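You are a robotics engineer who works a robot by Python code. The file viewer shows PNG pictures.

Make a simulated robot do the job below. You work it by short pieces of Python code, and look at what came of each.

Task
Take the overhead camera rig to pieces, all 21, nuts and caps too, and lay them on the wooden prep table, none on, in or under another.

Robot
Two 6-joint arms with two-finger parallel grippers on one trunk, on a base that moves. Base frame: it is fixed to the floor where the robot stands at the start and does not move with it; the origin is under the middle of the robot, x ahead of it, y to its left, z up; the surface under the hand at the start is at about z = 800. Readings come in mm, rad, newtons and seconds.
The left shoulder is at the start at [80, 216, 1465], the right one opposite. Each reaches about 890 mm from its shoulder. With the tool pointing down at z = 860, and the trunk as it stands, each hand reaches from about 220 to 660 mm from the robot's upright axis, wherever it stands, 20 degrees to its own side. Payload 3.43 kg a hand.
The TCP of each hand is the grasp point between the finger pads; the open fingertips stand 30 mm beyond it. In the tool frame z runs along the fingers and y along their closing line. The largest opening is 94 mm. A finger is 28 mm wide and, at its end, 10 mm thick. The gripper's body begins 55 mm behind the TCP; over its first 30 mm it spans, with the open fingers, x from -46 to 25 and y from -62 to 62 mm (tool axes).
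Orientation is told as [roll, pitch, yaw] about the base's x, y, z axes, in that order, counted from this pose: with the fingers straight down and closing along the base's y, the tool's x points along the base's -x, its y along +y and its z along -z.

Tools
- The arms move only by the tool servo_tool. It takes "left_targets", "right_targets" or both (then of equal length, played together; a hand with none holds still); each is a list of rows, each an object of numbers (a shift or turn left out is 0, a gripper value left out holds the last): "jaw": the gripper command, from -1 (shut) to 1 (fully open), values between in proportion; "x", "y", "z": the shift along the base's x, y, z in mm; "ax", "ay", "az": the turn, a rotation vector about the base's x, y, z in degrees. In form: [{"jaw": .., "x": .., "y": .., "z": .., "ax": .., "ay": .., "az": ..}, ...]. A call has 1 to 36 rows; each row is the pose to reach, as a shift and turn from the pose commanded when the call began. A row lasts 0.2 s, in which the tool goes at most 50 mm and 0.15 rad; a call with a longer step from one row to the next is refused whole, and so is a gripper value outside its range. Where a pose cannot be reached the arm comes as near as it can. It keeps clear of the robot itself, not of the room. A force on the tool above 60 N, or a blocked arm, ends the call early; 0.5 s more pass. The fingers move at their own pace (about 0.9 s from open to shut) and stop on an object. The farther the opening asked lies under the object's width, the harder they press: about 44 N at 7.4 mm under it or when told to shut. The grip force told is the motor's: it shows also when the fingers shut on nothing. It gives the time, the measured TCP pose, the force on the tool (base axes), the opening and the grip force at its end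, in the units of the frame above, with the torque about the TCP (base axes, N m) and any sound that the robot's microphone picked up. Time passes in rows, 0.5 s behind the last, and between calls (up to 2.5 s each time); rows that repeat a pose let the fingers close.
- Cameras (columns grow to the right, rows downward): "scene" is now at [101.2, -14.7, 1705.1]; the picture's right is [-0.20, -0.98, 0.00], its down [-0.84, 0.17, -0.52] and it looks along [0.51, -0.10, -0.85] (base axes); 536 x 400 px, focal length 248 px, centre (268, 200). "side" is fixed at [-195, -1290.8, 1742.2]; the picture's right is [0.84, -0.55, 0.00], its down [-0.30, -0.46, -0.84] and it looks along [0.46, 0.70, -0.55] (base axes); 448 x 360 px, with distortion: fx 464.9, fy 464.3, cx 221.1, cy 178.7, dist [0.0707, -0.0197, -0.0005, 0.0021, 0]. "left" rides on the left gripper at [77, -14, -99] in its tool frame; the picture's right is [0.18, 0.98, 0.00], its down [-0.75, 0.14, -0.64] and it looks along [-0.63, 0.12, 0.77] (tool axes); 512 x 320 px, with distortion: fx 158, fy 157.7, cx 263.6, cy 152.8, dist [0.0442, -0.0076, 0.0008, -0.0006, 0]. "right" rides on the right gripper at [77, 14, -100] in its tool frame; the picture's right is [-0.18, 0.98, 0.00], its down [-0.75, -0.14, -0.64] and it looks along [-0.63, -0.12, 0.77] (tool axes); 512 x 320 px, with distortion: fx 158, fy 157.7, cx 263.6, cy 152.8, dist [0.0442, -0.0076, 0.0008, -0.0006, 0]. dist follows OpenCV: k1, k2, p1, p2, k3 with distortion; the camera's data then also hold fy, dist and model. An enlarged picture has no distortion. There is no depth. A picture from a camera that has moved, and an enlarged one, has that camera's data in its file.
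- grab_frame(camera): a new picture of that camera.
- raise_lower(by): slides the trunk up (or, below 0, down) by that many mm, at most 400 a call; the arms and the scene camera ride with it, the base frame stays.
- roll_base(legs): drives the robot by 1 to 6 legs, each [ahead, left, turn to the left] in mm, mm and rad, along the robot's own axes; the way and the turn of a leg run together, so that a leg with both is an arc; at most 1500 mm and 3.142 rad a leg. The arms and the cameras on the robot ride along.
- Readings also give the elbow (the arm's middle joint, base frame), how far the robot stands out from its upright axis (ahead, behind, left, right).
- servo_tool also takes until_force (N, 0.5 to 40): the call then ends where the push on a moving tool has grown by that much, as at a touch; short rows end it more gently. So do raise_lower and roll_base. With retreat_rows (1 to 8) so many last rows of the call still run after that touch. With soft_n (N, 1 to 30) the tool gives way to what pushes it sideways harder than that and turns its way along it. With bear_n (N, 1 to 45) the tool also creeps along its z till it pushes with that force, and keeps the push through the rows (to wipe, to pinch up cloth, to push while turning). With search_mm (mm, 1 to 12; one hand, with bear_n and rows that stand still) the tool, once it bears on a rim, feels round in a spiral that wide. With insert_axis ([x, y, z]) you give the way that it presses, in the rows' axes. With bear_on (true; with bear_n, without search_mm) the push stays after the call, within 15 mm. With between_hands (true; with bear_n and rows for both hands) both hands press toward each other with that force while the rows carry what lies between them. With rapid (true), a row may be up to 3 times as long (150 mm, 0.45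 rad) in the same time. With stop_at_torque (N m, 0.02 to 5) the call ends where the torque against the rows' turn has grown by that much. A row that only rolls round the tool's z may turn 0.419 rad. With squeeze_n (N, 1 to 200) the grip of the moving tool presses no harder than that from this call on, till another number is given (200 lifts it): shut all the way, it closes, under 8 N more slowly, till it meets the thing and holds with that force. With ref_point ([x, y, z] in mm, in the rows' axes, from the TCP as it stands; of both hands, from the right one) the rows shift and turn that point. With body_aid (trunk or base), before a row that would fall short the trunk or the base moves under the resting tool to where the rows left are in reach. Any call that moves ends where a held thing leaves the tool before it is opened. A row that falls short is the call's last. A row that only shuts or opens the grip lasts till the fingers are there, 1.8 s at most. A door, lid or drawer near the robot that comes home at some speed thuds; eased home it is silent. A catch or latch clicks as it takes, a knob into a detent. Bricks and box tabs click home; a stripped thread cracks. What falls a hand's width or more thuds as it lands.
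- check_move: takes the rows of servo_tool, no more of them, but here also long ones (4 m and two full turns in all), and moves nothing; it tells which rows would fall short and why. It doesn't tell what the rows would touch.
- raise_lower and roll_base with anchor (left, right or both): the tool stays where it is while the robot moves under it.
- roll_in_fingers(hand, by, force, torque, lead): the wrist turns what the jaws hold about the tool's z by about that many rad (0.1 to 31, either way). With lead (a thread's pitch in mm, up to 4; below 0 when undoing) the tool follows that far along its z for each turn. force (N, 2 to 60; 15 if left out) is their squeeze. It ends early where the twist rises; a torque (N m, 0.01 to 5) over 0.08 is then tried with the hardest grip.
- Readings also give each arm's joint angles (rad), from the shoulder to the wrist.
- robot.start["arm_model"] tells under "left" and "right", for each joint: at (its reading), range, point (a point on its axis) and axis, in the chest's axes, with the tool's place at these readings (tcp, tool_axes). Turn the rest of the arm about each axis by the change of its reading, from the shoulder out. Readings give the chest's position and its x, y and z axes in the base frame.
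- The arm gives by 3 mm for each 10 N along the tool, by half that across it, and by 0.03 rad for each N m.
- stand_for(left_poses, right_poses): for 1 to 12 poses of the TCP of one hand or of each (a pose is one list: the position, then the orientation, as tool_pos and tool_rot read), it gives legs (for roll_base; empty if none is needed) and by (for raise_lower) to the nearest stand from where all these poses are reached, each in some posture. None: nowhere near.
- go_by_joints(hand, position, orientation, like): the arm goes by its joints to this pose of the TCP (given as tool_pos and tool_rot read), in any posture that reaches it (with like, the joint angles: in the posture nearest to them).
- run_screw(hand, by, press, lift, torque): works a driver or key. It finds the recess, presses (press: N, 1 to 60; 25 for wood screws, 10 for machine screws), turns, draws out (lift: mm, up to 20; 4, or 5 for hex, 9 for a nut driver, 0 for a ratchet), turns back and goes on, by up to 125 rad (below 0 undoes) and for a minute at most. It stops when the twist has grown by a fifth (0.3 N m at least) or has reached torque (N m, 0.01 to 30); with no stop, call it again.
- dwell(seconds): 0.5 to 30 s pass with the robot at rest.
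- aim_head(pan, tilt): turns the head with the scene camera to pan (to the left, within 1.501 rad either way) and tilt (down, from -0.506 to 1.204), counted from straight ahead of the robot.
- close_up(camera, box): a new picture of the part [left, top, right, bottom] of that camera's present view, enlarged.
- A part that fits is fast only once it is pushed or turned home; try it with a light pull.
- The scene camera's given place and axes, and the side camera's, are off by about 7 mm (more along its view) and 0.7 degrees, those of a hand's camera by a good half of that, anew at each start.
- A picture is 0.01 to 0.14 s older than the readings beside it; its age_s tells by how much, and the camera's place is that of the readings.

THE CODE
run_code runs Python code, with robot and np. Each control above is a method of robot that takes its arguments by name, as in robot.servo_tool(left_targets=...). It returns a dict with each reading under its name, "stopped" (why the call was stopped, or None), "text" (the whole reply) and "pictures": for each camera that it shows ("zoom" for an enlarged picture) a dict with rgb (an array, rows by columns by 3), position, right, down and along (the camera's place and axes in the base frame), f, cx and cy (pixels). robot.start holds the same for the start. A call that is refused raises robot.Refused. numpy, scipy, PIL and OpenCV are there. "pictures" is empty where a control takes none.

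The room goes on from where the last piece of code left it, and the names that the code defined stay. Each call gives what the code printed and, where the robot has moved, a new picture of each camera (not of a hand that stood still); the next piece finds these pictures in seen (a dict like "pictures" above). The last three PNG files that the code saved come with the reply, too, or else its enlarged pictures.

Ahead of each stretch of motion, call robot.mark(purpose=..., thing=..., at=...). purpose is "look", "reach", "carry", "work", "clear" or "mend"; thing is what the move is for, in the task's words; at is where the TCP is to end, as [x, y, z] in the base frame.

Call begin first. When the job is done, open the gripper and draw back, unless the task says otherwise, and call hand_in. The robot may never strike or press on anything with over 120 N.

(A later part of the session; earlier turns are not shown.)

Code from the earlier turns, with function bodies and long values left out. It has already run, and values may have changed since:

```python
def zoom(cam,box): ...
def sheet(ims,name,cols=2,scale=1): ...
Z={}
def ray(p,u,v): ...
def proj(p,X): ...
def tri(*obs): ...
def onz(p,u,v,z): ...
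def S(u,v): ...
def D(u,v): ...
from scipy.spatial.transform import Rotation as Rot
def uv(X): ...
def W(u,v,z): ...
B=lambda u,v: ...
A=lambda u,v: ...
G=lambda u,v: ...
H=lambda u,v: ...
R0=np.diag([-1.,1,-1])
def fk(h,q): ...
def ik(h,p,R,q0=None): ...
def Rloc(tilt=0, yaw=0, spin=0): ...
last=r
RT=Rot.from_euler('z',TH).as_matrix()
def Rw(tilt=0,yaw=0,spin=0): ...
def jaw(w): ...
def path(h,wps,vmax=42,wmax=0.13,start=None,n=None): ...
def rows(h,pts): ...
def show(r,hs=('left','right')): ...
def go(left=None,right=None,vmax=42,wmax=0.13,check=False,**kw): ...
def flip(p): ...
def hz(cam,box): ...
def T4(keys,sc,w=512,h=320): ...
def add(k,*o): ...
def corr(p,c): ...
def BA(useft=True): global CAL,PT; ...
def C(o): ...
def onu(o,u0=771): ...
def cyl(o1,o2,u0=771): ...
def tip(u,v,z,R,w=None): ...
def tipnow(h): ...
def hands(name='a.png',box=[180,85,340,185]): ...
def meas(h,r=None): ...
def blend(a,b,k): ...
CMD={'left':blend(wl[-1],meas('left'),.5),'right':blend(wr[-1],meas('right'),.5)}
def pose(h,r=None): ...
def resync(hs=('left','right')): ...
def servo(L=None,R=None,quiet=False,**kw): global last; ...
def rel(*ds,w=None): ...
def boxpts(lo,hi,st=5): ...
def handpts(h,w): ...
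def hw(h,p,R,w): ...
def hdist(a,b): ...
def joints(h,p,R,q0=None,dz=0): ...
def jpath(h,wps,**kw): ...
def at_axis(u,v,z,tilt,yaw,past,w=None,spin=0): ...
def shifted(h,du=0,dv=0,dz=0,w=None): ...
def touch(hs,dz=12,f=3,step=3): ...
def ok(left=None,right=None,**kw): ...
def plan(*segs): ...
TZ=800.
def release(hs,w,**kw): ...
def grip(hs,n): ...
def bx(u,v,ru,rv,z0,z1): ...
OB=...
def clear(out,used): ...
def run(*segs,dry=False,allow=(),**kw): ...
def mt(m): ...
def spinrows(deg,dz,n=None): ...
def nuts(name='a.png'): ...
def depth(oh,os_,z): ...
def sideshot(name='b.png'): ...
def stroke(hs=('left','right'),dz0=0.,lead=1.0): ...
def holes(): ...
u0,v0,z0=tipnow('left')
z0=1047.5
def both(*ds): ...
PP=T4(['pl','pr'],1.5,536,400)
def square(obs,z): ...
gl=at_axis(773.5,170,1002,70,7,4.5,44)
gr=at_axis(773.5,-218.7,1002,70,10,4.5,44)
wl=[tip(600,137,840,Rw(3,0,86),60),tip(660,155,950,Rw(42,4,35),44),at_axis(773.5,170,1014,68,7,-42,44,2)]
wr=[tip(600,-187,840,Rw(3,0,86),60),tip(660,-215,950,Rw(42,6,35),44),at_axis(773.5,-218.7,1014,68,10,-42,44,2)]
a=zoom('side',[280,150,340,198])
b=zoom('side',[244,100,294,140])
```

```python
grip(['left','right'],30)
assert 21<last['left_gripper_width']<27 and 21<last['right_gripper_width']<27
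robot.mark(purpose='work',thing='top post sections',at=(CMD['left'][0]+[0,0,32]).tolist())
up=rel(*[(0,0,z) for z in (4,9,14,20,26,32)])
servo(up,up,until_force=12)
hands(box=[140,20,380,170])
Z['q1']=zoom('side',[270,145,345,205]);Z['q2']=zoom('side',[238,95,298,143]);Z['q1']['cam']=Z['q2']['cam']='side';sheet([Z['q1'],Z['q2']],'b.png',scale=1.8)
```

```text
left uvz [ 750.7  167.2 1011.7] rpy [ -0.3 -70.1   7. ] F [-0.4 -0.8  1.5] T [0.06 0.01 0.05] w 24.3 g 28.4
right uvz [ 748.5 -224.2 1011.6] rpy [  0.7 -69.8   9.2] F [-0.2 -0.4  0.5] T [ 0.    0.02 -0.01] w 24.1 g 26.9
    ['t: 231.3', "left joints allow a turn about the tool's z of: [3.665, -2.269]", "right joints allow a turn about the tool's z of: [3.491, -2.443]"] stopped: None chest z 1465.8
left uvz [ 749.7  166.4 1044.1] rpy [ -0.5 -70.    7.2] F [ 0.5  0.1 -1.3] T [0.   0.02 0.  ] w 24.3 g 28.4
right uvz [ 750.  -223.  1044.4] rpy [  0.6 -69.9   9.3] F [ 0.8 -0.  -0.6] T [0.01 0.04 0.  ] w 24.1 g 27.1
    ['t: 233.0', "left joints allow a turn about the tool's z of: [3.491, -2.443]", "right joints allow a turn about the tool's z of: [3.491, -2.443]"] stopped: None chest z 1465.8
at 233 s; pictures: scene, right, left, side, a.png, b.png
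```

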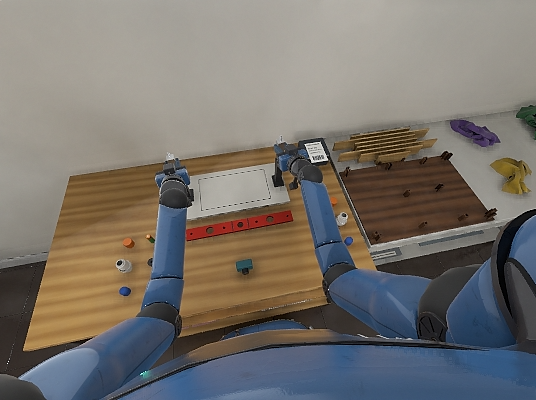

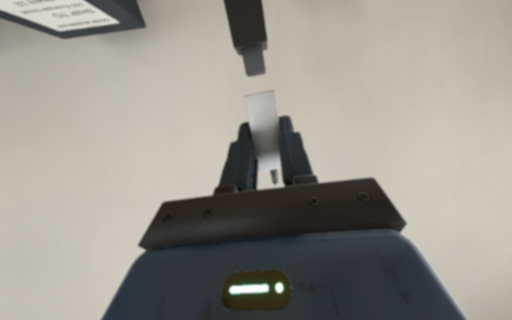

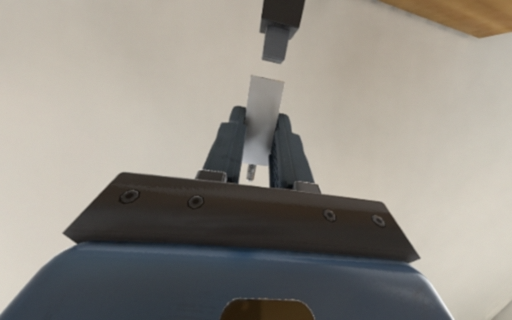

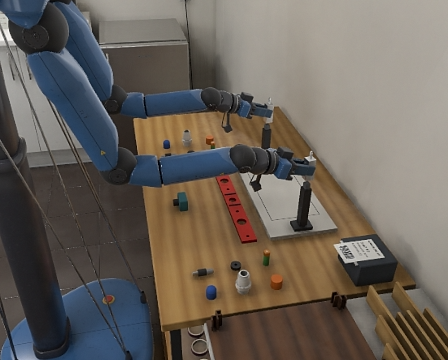

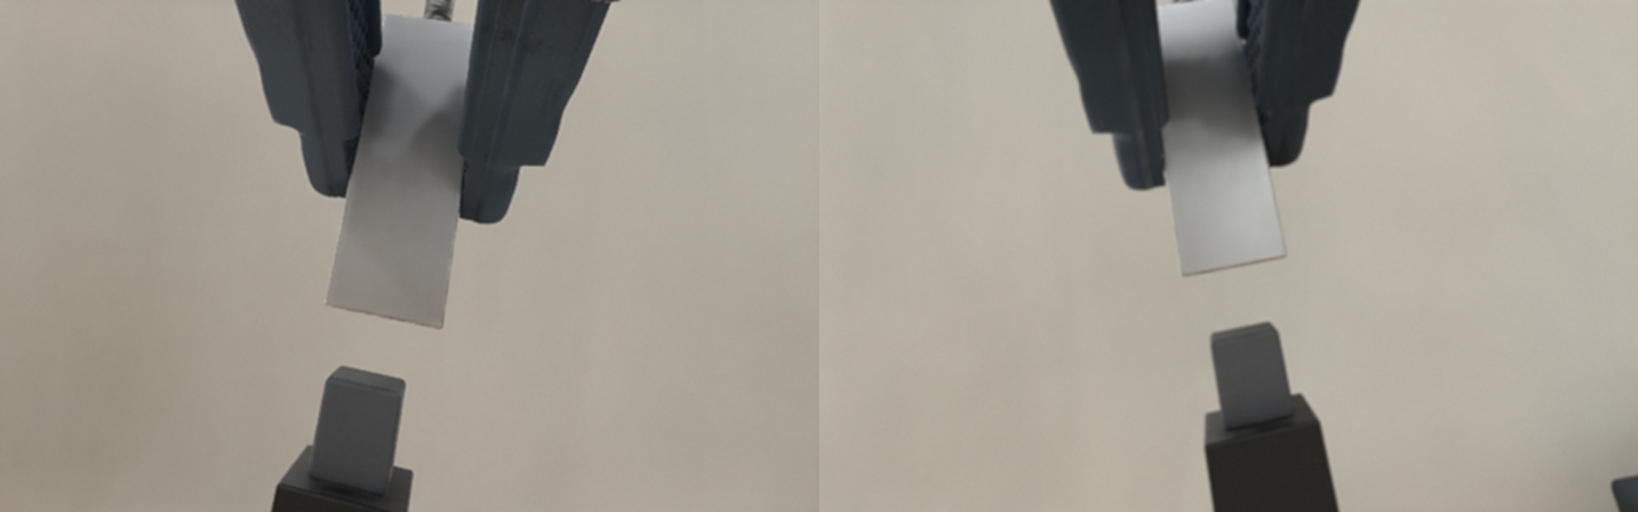

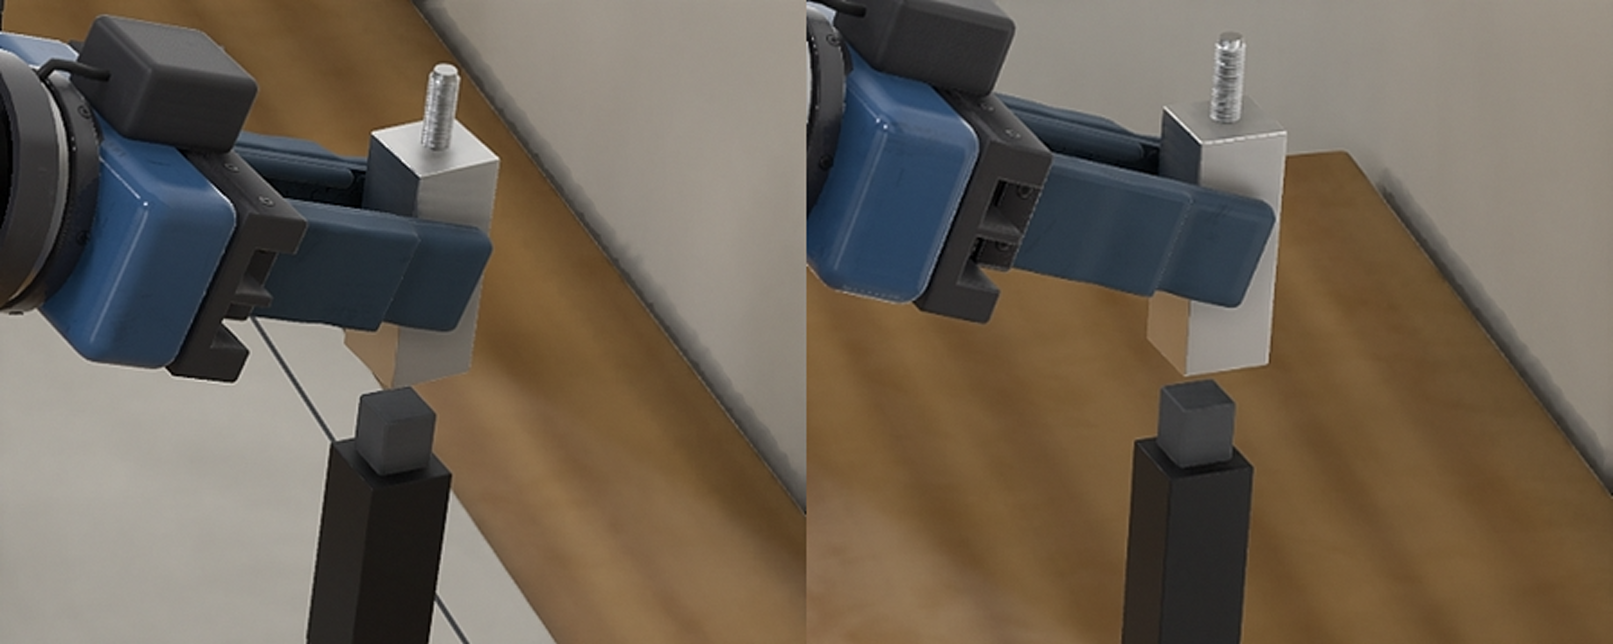

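```python
OB.pop('nutL');OB.pop('nutR');OB['postL']=bx(773,169.8,13,13,800,987);OB['postR']=bx(773,-218.7,13,13,800,987)
def lay(vl,vr,tilt,hgt,thing,u=440):
    pl,pr=tipnow('left'),tipnow('right')
    def wp(p,v): return [tip(715,p[1]+(v-p[1])*.12,p[2]+2,Rw(tilt-8,5)),tip(u+95,p[1]+(v-p[1])*.75,min(915,p[2]-5),Rw(tilt-62,2)),tip(u+3,v,846,Rw(tilt-88))]
    dl,dr=tip(u,vl,TZ+hgt+5,Rw(tilt-90)),tip(u,vr,TZ+hgt+5,Rw(tilt-90))
    robot.mark(purpose='carry',thing=thing,at=dl[0].tolist())
    run((wp(pl,vl),wp(pr,vr)),([dl],[dr],22))
    touch(['left','right'],dz=10,step=2,f=2.5)
    hands(box=[160,60,360,185])
lay(228,-255,70,7.5,'top post sections')
a=zoom('side',[175,232,225,272]);b=zoom('side',[152,145,192,177]);sheet([a,b],'b.png',scale=1.5)
```

```text
near: {}
17 rows; every row is in reach ; hand gap 269 ; over table 7.7
left uvz [448.2 226.8 841.2] rpy [ 0.2 19.5 -0. ] F [ 1.   0.3 -0.4] T [-0.   -0.05  0.01] w 24.3 g 28.4
right uvz [ 451.  -255.2  839.9] rpy [ 0.1 20.2 -0. ] F [ 0.5  0.3 -1.1] T [0. 0. 0.] w 24.1 g 26.8
    ['t: 237.0', "left joints allow a turn about the tool's z of: [2.793, -2.967]", "right joints allow a turn about the tool's z of: [2.967, -2.967]"] stopped: None chest z 1465.8
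left uvz [449.5 227.1 838.3] rpy [ 0.1 19.5  0. ] F [-0.5  0.4 -0.1] T [0.   0.04 0.  ] w 24.3 g 28.7
right uvz [ 450.2 -254.9  837.4] rpy [ 0.1 20.2 -0. ] F [ 1.1  0.8 -1.2] T [-0.01 -0.    0.03] w 24.1 g 26.9
    ['t: 238.1', "left joints allow a turn about the tool's z of: [2.793, -2.967]", "right joints allow a turn about the tool's z of: [2.967, -2.967]", "stopped in row 3 (left hand): the force on the tool changed by as much as was asked; the commanded pose now lies on the row's line, as far along as the tool got"] stopped: stopped in row 3 (left hand): the force on the tool changed by as much as was asked; the commanded pose now lies on the row's line, as far along as the tool got chest z 1464.8
tip left [439.5 227.1 810. ]
tip right [ 439.8 -254.9  809.2]
at 238 s; pictures: scene, right, left, side, a.png, b.png
```

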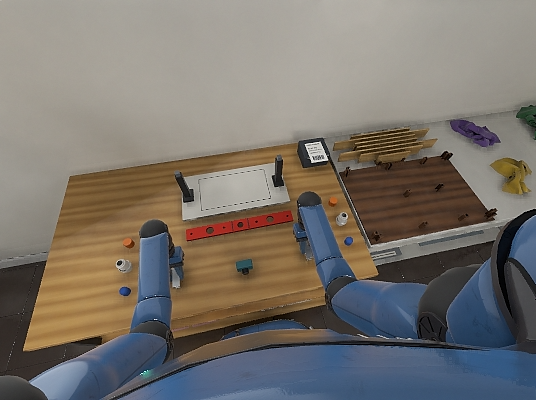

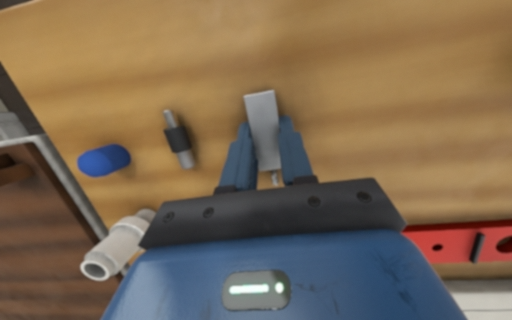

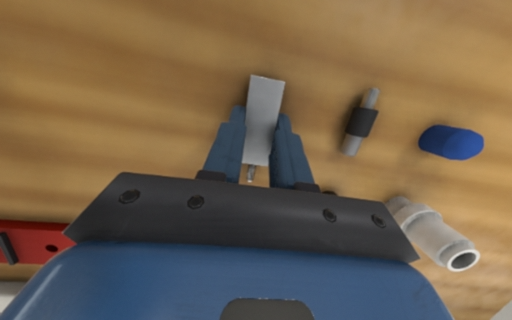

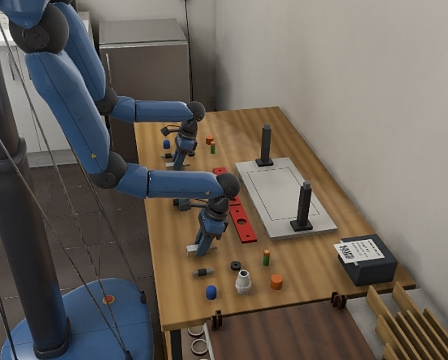

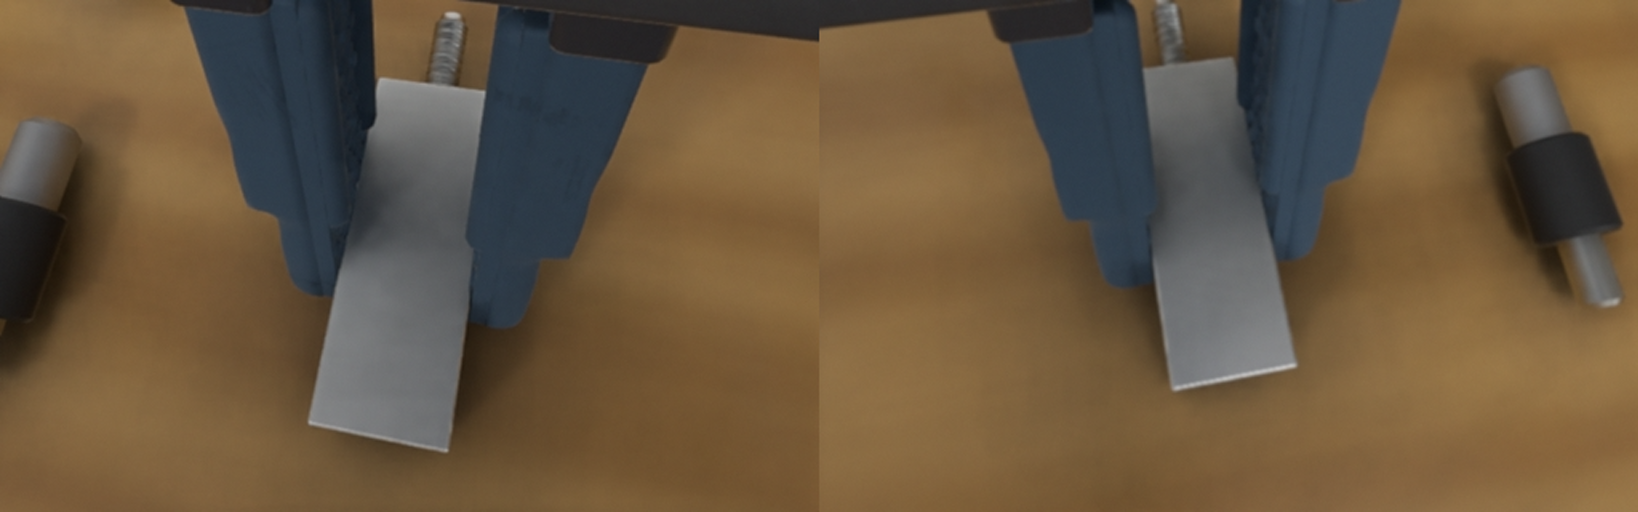

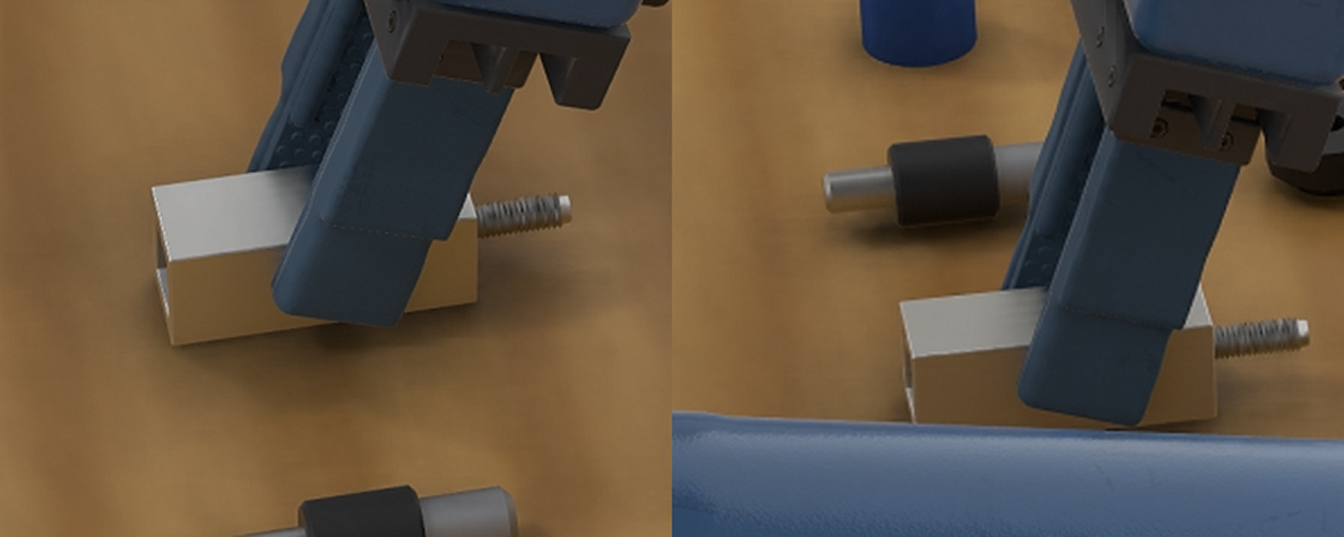

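```python
def fetch(z,tilt,yaw,past,thing,prev):
    robot.mark(purpose='clear',thing=prev,at=(CMD['left'][0]+[0,0,35]).tolist())
    release(['left','right'],38)
    pl,pr=tipnow('left'),tipnow('right')
    for p in (pl,pr): OB['seg%d'%p[1]]=bx(p[0]+8,p[1],47,13,800,825)
    t0=-Rot.from_matrix(RT.T@CMD['left'][1]@R0).as_euler('xyz',degrees=True)[1]
    gl=at_axis(774.5,170,z,tilt,yaw,past,44);gr=at_axis(774.5,-218.7,z,tilt,yaw,past,44)
    robot.mark(purpose='reach',thing=thing,at=gl[0].tolist())
    def wp(p,v): return [tip(p[0]+12,p[1],848,Rw(t0+5),44),tip(600,(p[1]+v)/2,max(890,z-20),Rw((t0+tilt)/2,yaw/2),44),at_axis(774.5,v,z+18,tilt-3,yaw,-44,44)]
    run((wp(pl,170),wp(pr,-218.7)),([gl],[gr],25))
    hands('c.png',box=[160,60,360,185])
    assert not last['stopped'] and max(np.linalg.norm(last[h+'_wrist_force']) for h in('left','right'))<3
def draw(thing):
    grip(['left','right'],30)
    assert 21<last['left_gripper_width']<27 and 21<last['right_gripper_width']<27
    robot.mark(purpose='work',thing=thing,at=(CMD['left'][0]+[0,0,32]).tolist())
    up=rel(*[(0,0,z) for z in (4,9,14,20,26,32)])
    servo(up,up,until_force=12)
    hands(box=[140,10,380,160])
    Z['q1']=zoom('side',[264,170,344,234]);Z['q2']=zoom('side',[232,115,300,170]);Z['q1']['cam']=Z['q2']['cam']='side';sheet([Z['q1'],Z['q2']],'b.png',scale=1.8)
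fetch(936,60,6,3,'middle post sections','top post sections')
draw('middle post sections')
```

```text
near: {'r:seg-255': 9.0, 'r:postR': 7.6, 'l:seg227': 9.0, 'l:postL': 7.7}
16 rows; every row is in reach ; hand gap 263 ; over table 28.5
left uvz [751.2 167.6 951.5] rpy [  0.1 -59.8   5.8] F [0.7 1.4 0.3] T [ 0.01 -0.01  0.  ] w 44.2 g 0.0
right uvz [ 750.8 -220.9  952.7] rpy [  0.  -60.1   5.8] F [-0.  -0.5 -0.6] T [ 0.02 -0.02  0.01] w 44.1 g 0.0
    ['t: 242.6', "left joints allow a turn about the tool's z of: [3.491, -2.443]", "right joints allow a turn about the tool's z of: [3.316, -2.618]"] stopped: None chest z 1465.1
left uvz [751.2 167.7 951.8] rpy [  0.1 -59.8   5.8] F [-0.   0.9  0.1] T [-0.02 -0.01  0.  ] w 24.6 g 29.8
right uvz [ 751.3 -221.1  952.4] rpy [  0.1 -60.    5.8] F [ 0.5 -0.1 -0.2] T [0.01 0.01 0.01] w 24.6 g 26.0
    ['t: 244.4', "left joints allow a turn about the tool's z of: [3.491, -2.443]", "right joints allow a turn about the tool's z of: [3.316, -2.618]"] stopped: None chest z 1465.1
left uvz [753.1 167.9 981.6] rpy [  0.1 -59.6   5.8] F [-0.8  0.  -0.4] T [0.01 0.   0.01] w 24.6 g 29.8
right uvz [ 753.9 -220.9  982.9] rpy [  0.  -60.    5.8] F [-0.  -0.4 -1.4] T [ 0.03  0.   -0.01] w 24.6 g 26.3
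    ['t: 246.4', "left joints allow a turn about the tool's z of: [3.316, -2.618]", "right joints allow a turn about the tool's z of: [3.142, -2.793]"] stopped: None chest z 1465.1
at 246 s; pictures: scene, right, left, side, c.png, a.png, b.png
```

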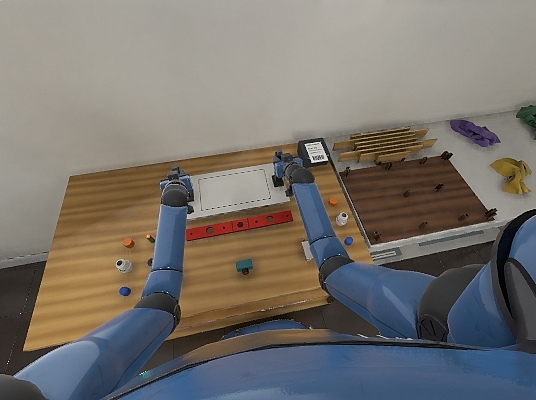

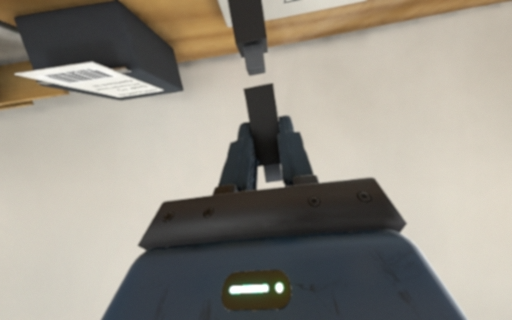

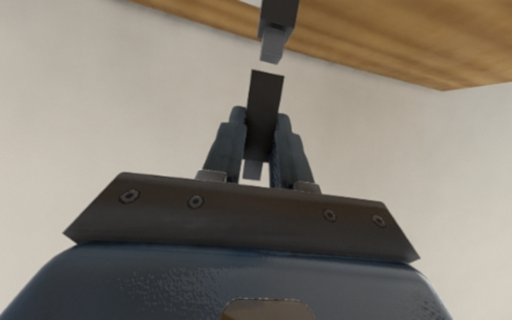

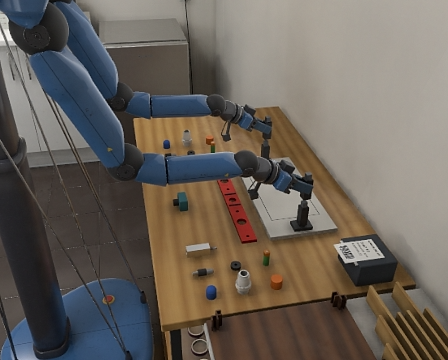

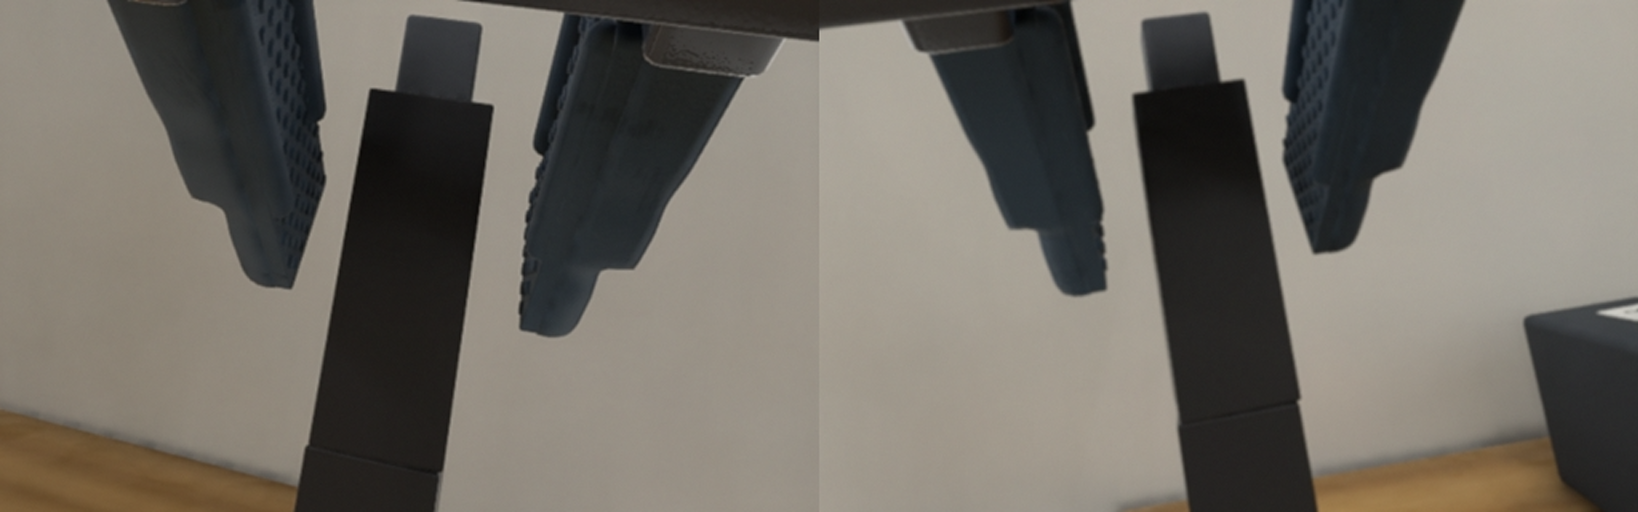

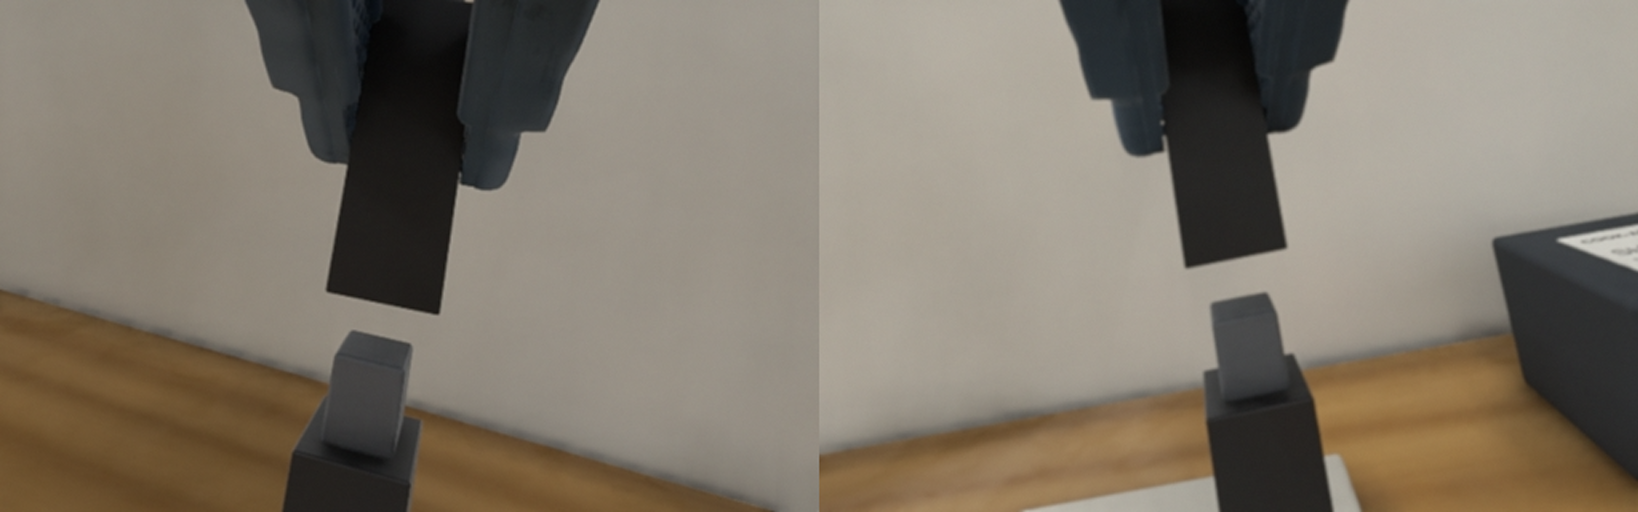

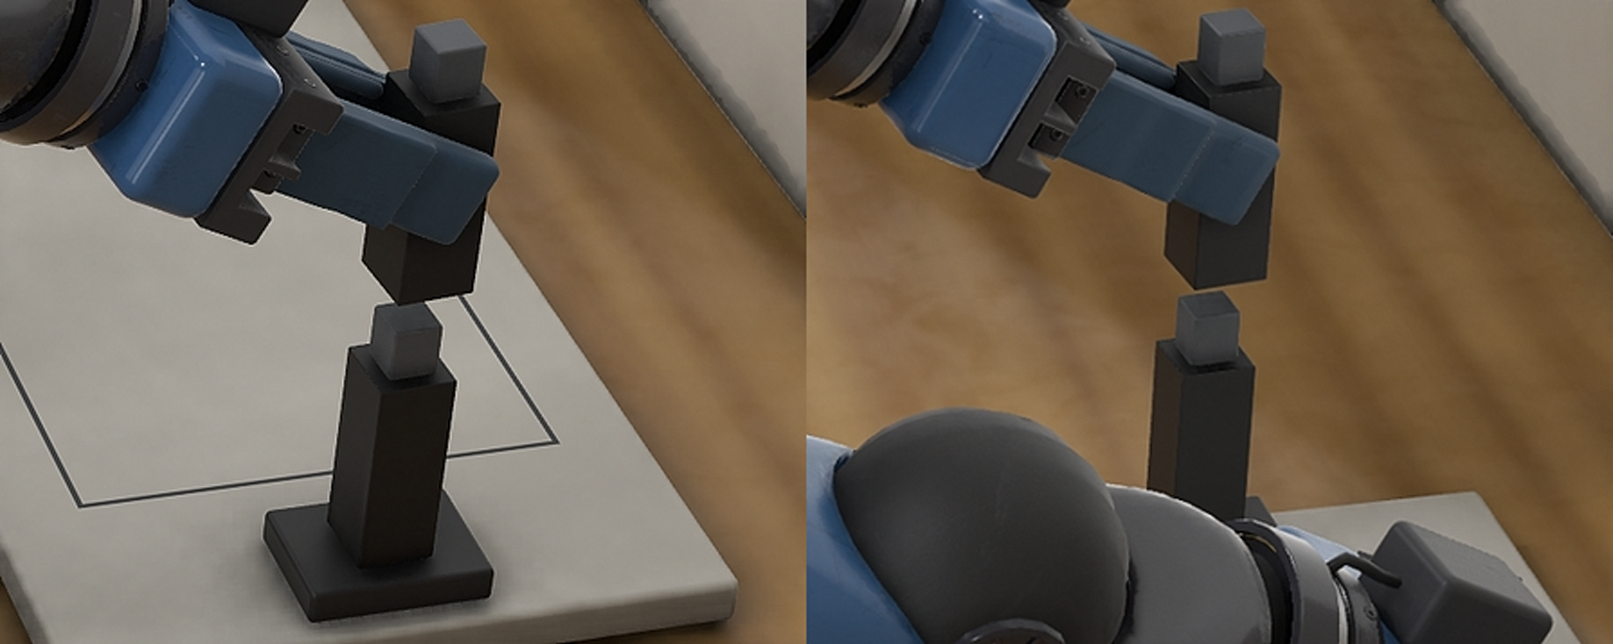

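```python
OB['postL']=bx(774,169.8,13,13,800,919);OB['postR']=bx(774,-218.7,13,13,800,919)
lay(153,-180,60,9.5,'middle post sections')
a=zoom('side',[170,215,220,255]);b=zoom('scene',[180,255,220,285]);sheet([a,b],'b.png',scale=1.5)
```

```text
near: {}
17 rows; every row is in reach ; hand gap 209 ; over table 7.5
left uvz [455.2 153.7 840.6] rpy [-0.1 29.7 -0.2] F [ 0.9 -0.  -1.8] T [ 0.   -0.01  0.  ] w 24.6 g 29.9
right uvz [ 454.1 -178.   841. ] rpy [ 0.3 30.   0.2] F [-0.2  0.2 -0.4] T [0. 0. 0.] w 24.6 g 26.2
    ['t: 250.3', "left joints allow a turn about the tool's z of: [2.967, -2.793]", "right joints allow a turn about the tool's z of: [2.793, -3.142]"] stopped: None chest z 1465.1
left uvz [454.9 154.3 835.9] rpy [-0.1 29.7 -0.2] F [ 0.6 -0.1 -0.7] T [-0.02 -0.02 -0.04] w 24.6 g 30.0
right uvz [ 454.8 -179.8  835.8] rpy [ 0.2 30.   0.2] F [0.3 0.1 0.6] T [ 0.   -0.04  0.  ] w 24.6 g 26.2
    ['t: 251.7', "left joints allow a turn about the tool's z of: [2.967, -2.793]", "right joints allow a turn about the tool's z of: [2.793, -3.142]", "stopped in row 5 (left hand): the force on the tool changed by as much as was asked; the commanded pose now lies on the row's line, as far along as the tool got"] stopped: stopped in row 5 (left hand): the force on the tool changed by as much as was asked; the commanded pose now lies on the row's line, as far along as the tool got chest z 1465.0
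tip left [440.  154.3 809.9]
tip right [ 439.8 -179.8  809.8]
at 252 s; pictures: scene, right, left, side, a.png, b.png
```

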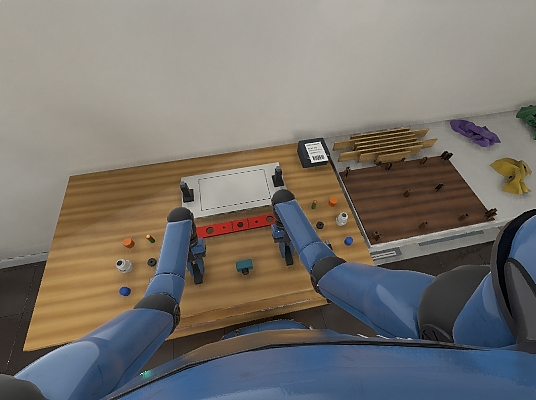

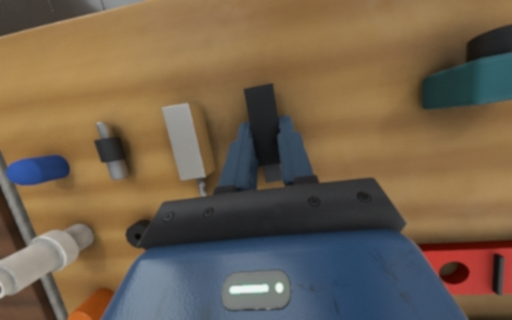

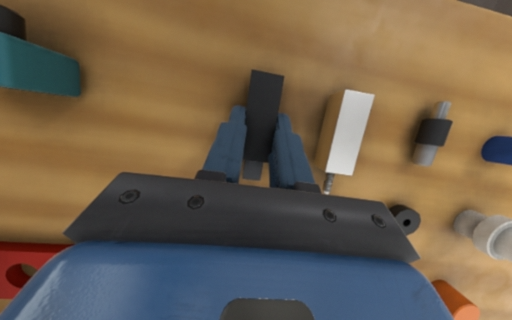

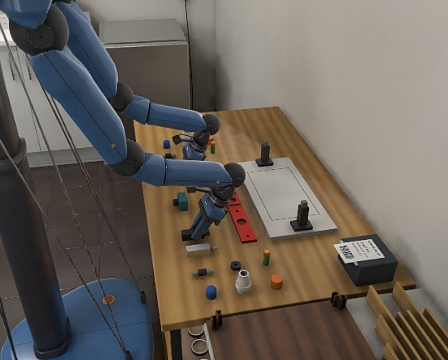

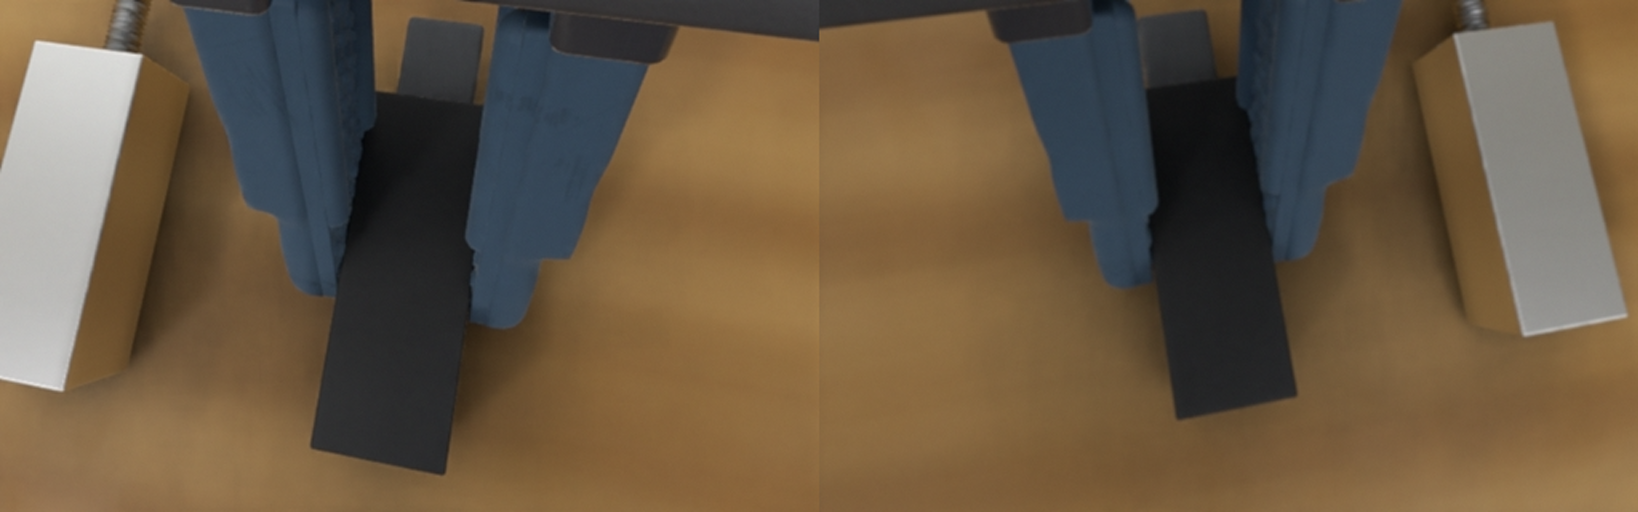

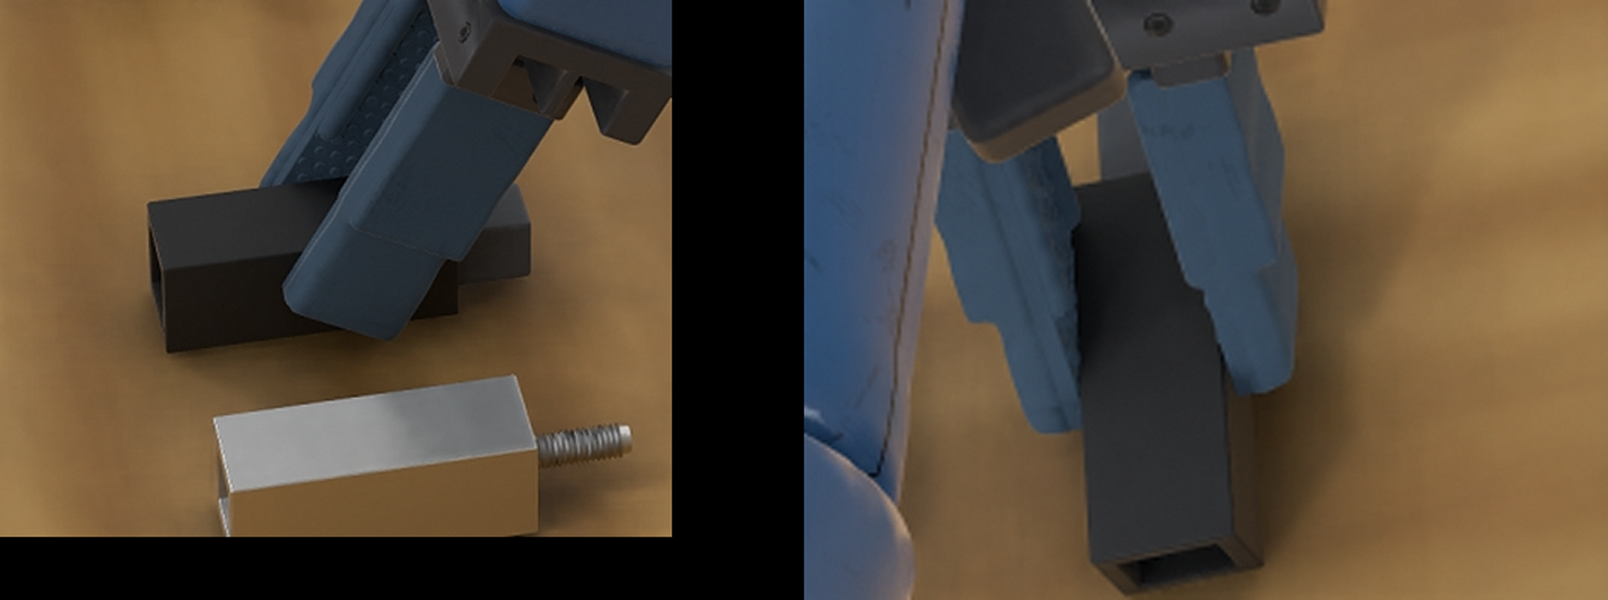

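```python
for h,v,v2 in(('left',170,78),('right',-218.7,-108)):
    print(joints(h,*at_axis(774.5,v,872,53,3,2)[:2]),joints(h,*tip(428,v2,809,Rw(-37))[:2]))
fetch(872,53,3,2,'bottom post sections','middle post sections')
draw('bottom post sections')
```

```text
(array([-0.072,  0.404,  0.   ,  0.854, -0.301, -0.352,  0.361]), np.float64(3.9116648846069367e-13)) (array([-0.254,  0.416,  0.   ,  0.776,  0.159, -1.818,  0.247]), np.float64(1.476869003215165e-13))
(array([-0.019,  0.406,  0.   ,  0.851,  0.09 , -0.333, -0.107]), np.float64(5.412738650520543e-13)) (array([-0.281,  0.436,  0.   ,  0.743,  0.17 , -1.802,  0.263]), np.float64(1.3188301628671123e-13))
near: {'r:seg-255': 20.8, 'r:seg-179': 9.0, 'r:postR': 8.3, 'l:seg227': 18.4, 'l:seg154': 9.0, 'l:postL': 8.2}
16 rows; every row is in reach ; hand gap 210 ; over table 25.4
left uvz [753.  167.5 889. ] rpy [ -0.2 -52.7   3. ] F [-0.6 -0.3 -0.7] T [-0.02 -0.02 -0.01] w 44.2 g 0.0
right uvz [ 753.7 -221.4  891. ] rpy [ -0.  -53.3   2.9] F [ 0.2  1.1 -0.2] T [ 0.   -0.01  0.  ] w 44.5 g 0.0
    ['t: 256.9', "left joints allow a turn about the tool's z of: [3.316, -2.618]", "right joints allow a turn about the tool's z of: [3.142, -2.967]"] stopped: None chest z 1465.1
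left uvz [752.  168.9 889.9] rpy [  0.2 -52.6   3.1] F [-0.2  3.9  0.4] T [ 0.1  -0.07  0.01] w 24.5 g 25.8
right uvz [ 753.8 -221.1  891.1] rpy [ -0.1 -53.3   3. ] F [-0.3 -0.1  1.8] T [-0.06 -0.02 -0.04] w 28.2 g 28.1
    ['t: 258.8', "left joints allow a turn about the tool's z of: [3.316, -2.618]", "right joints allow a turn about the tool's z of: [3.142, -2.967]"] stopped: None chest z 1465.1
Traceback (most recent call last):
  File "code67", line 4, in <module>
    draw('bottom post sections')
    ~~~~^^^^^^^^^^^^^^^^^^^^^^^^
  File "code65", line 15, in draw
    assert 21<last['left_gripper_width']<27 and 21<last['right_gripper_width']<27
           ^^^^^^^^^^^^^^^^^^^^^^^^^^^^^^^^^^^^^^^^^^^^^^^^^^^^^^^^^^^^^^^^^^^^^^
AssertionError
at 259 s; pictures: scene, right, left, side, c.png
```

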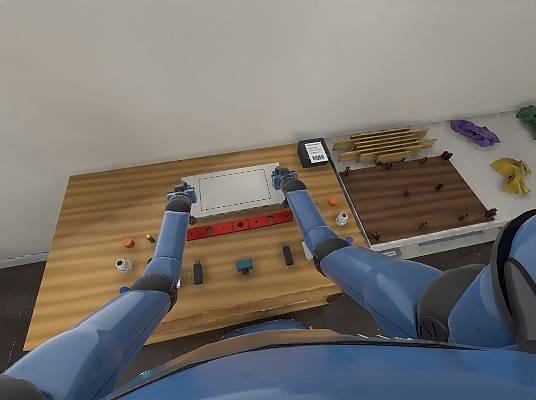

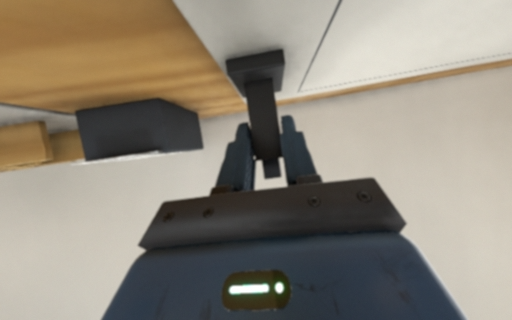

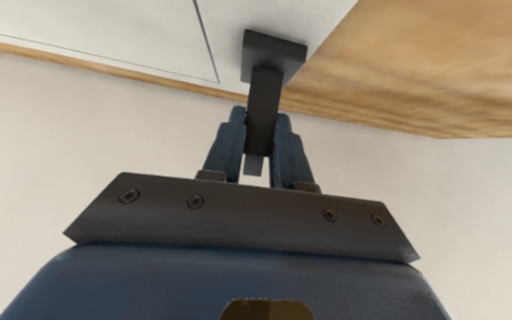

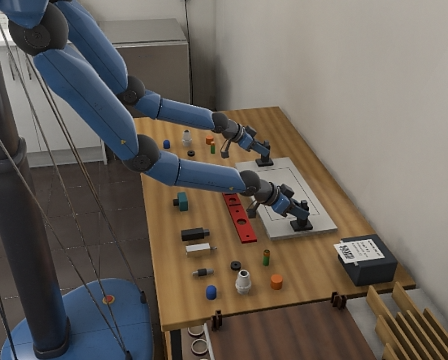

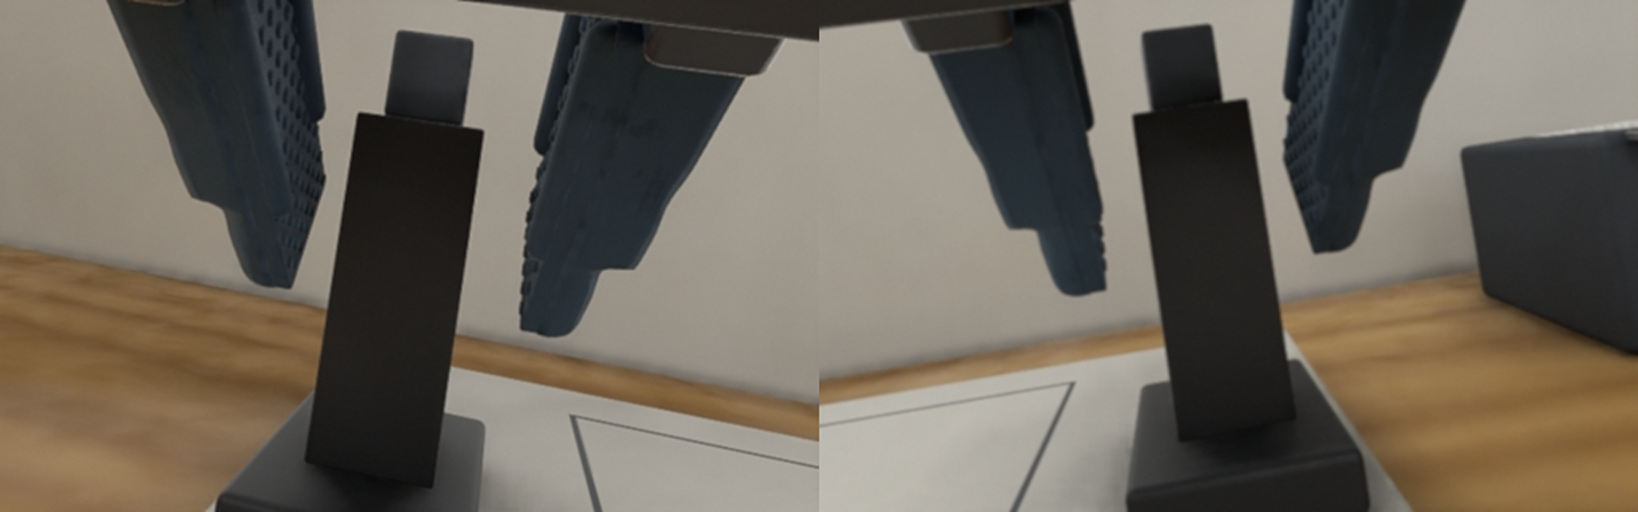

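```python
a=hz('right',[215,90,327,160]);b=zoom('side',[280,190,325,226]);c=zoom('scene',[262,160,298,187]);d=hz('right',[215,135,327,205])
sheet([a,b,c,d],'a.png',scale=1.6)
r=robot.grab_frame(camera='right');print(r['text'])
```

```text
taken
at 259 s; pictures: a.png
```

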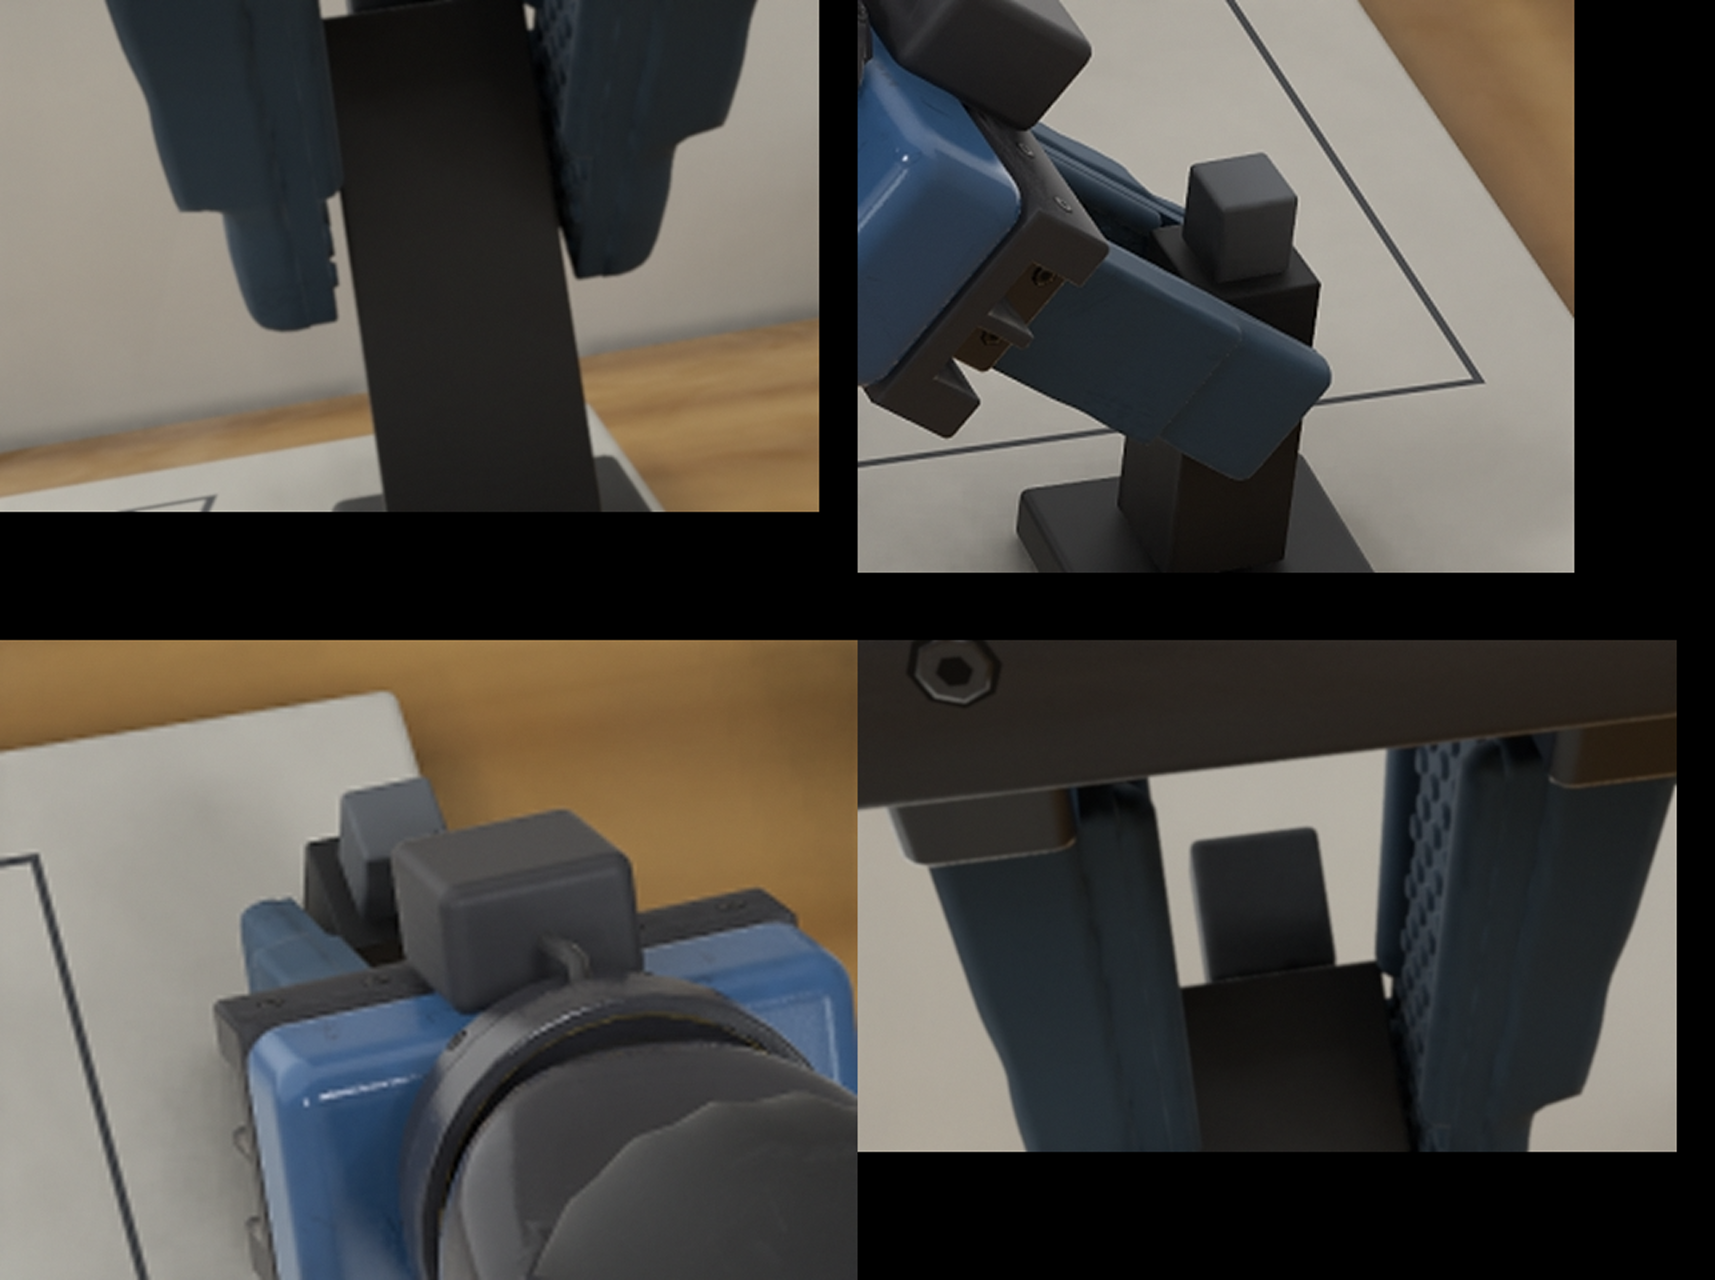

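```python
robot.mark(purpose='mend',thing='right bottom post section',at=(CMD['right'][0]+[0,0,-6]).tolist())
servo(None,[{'jaw':jaw(36)}]+rel((-0.7,0,-6),(-0.7,0,-6))+rel((-0.7,0,-6),w=0),squeeze_n=30)
hands('c.png',box=[190,80,330,168])
print(last['right_gripper_width'])
```

```text
right uvz [ 751.4 -220.8  883.7] rpy [ -0.5 -53.3   3.2] F [ 1.5 -1.5 -0.7] T [-0.05 -0.02 -0.03] w 28.2 g 26.3
    ['t: 262.2', "right joints allow a turn about the tool's z of: [3.142, -2.967]"] stopped: None chest z 1465.0
28.2
at 262 s; pictures: scene, right, side, c.png
```

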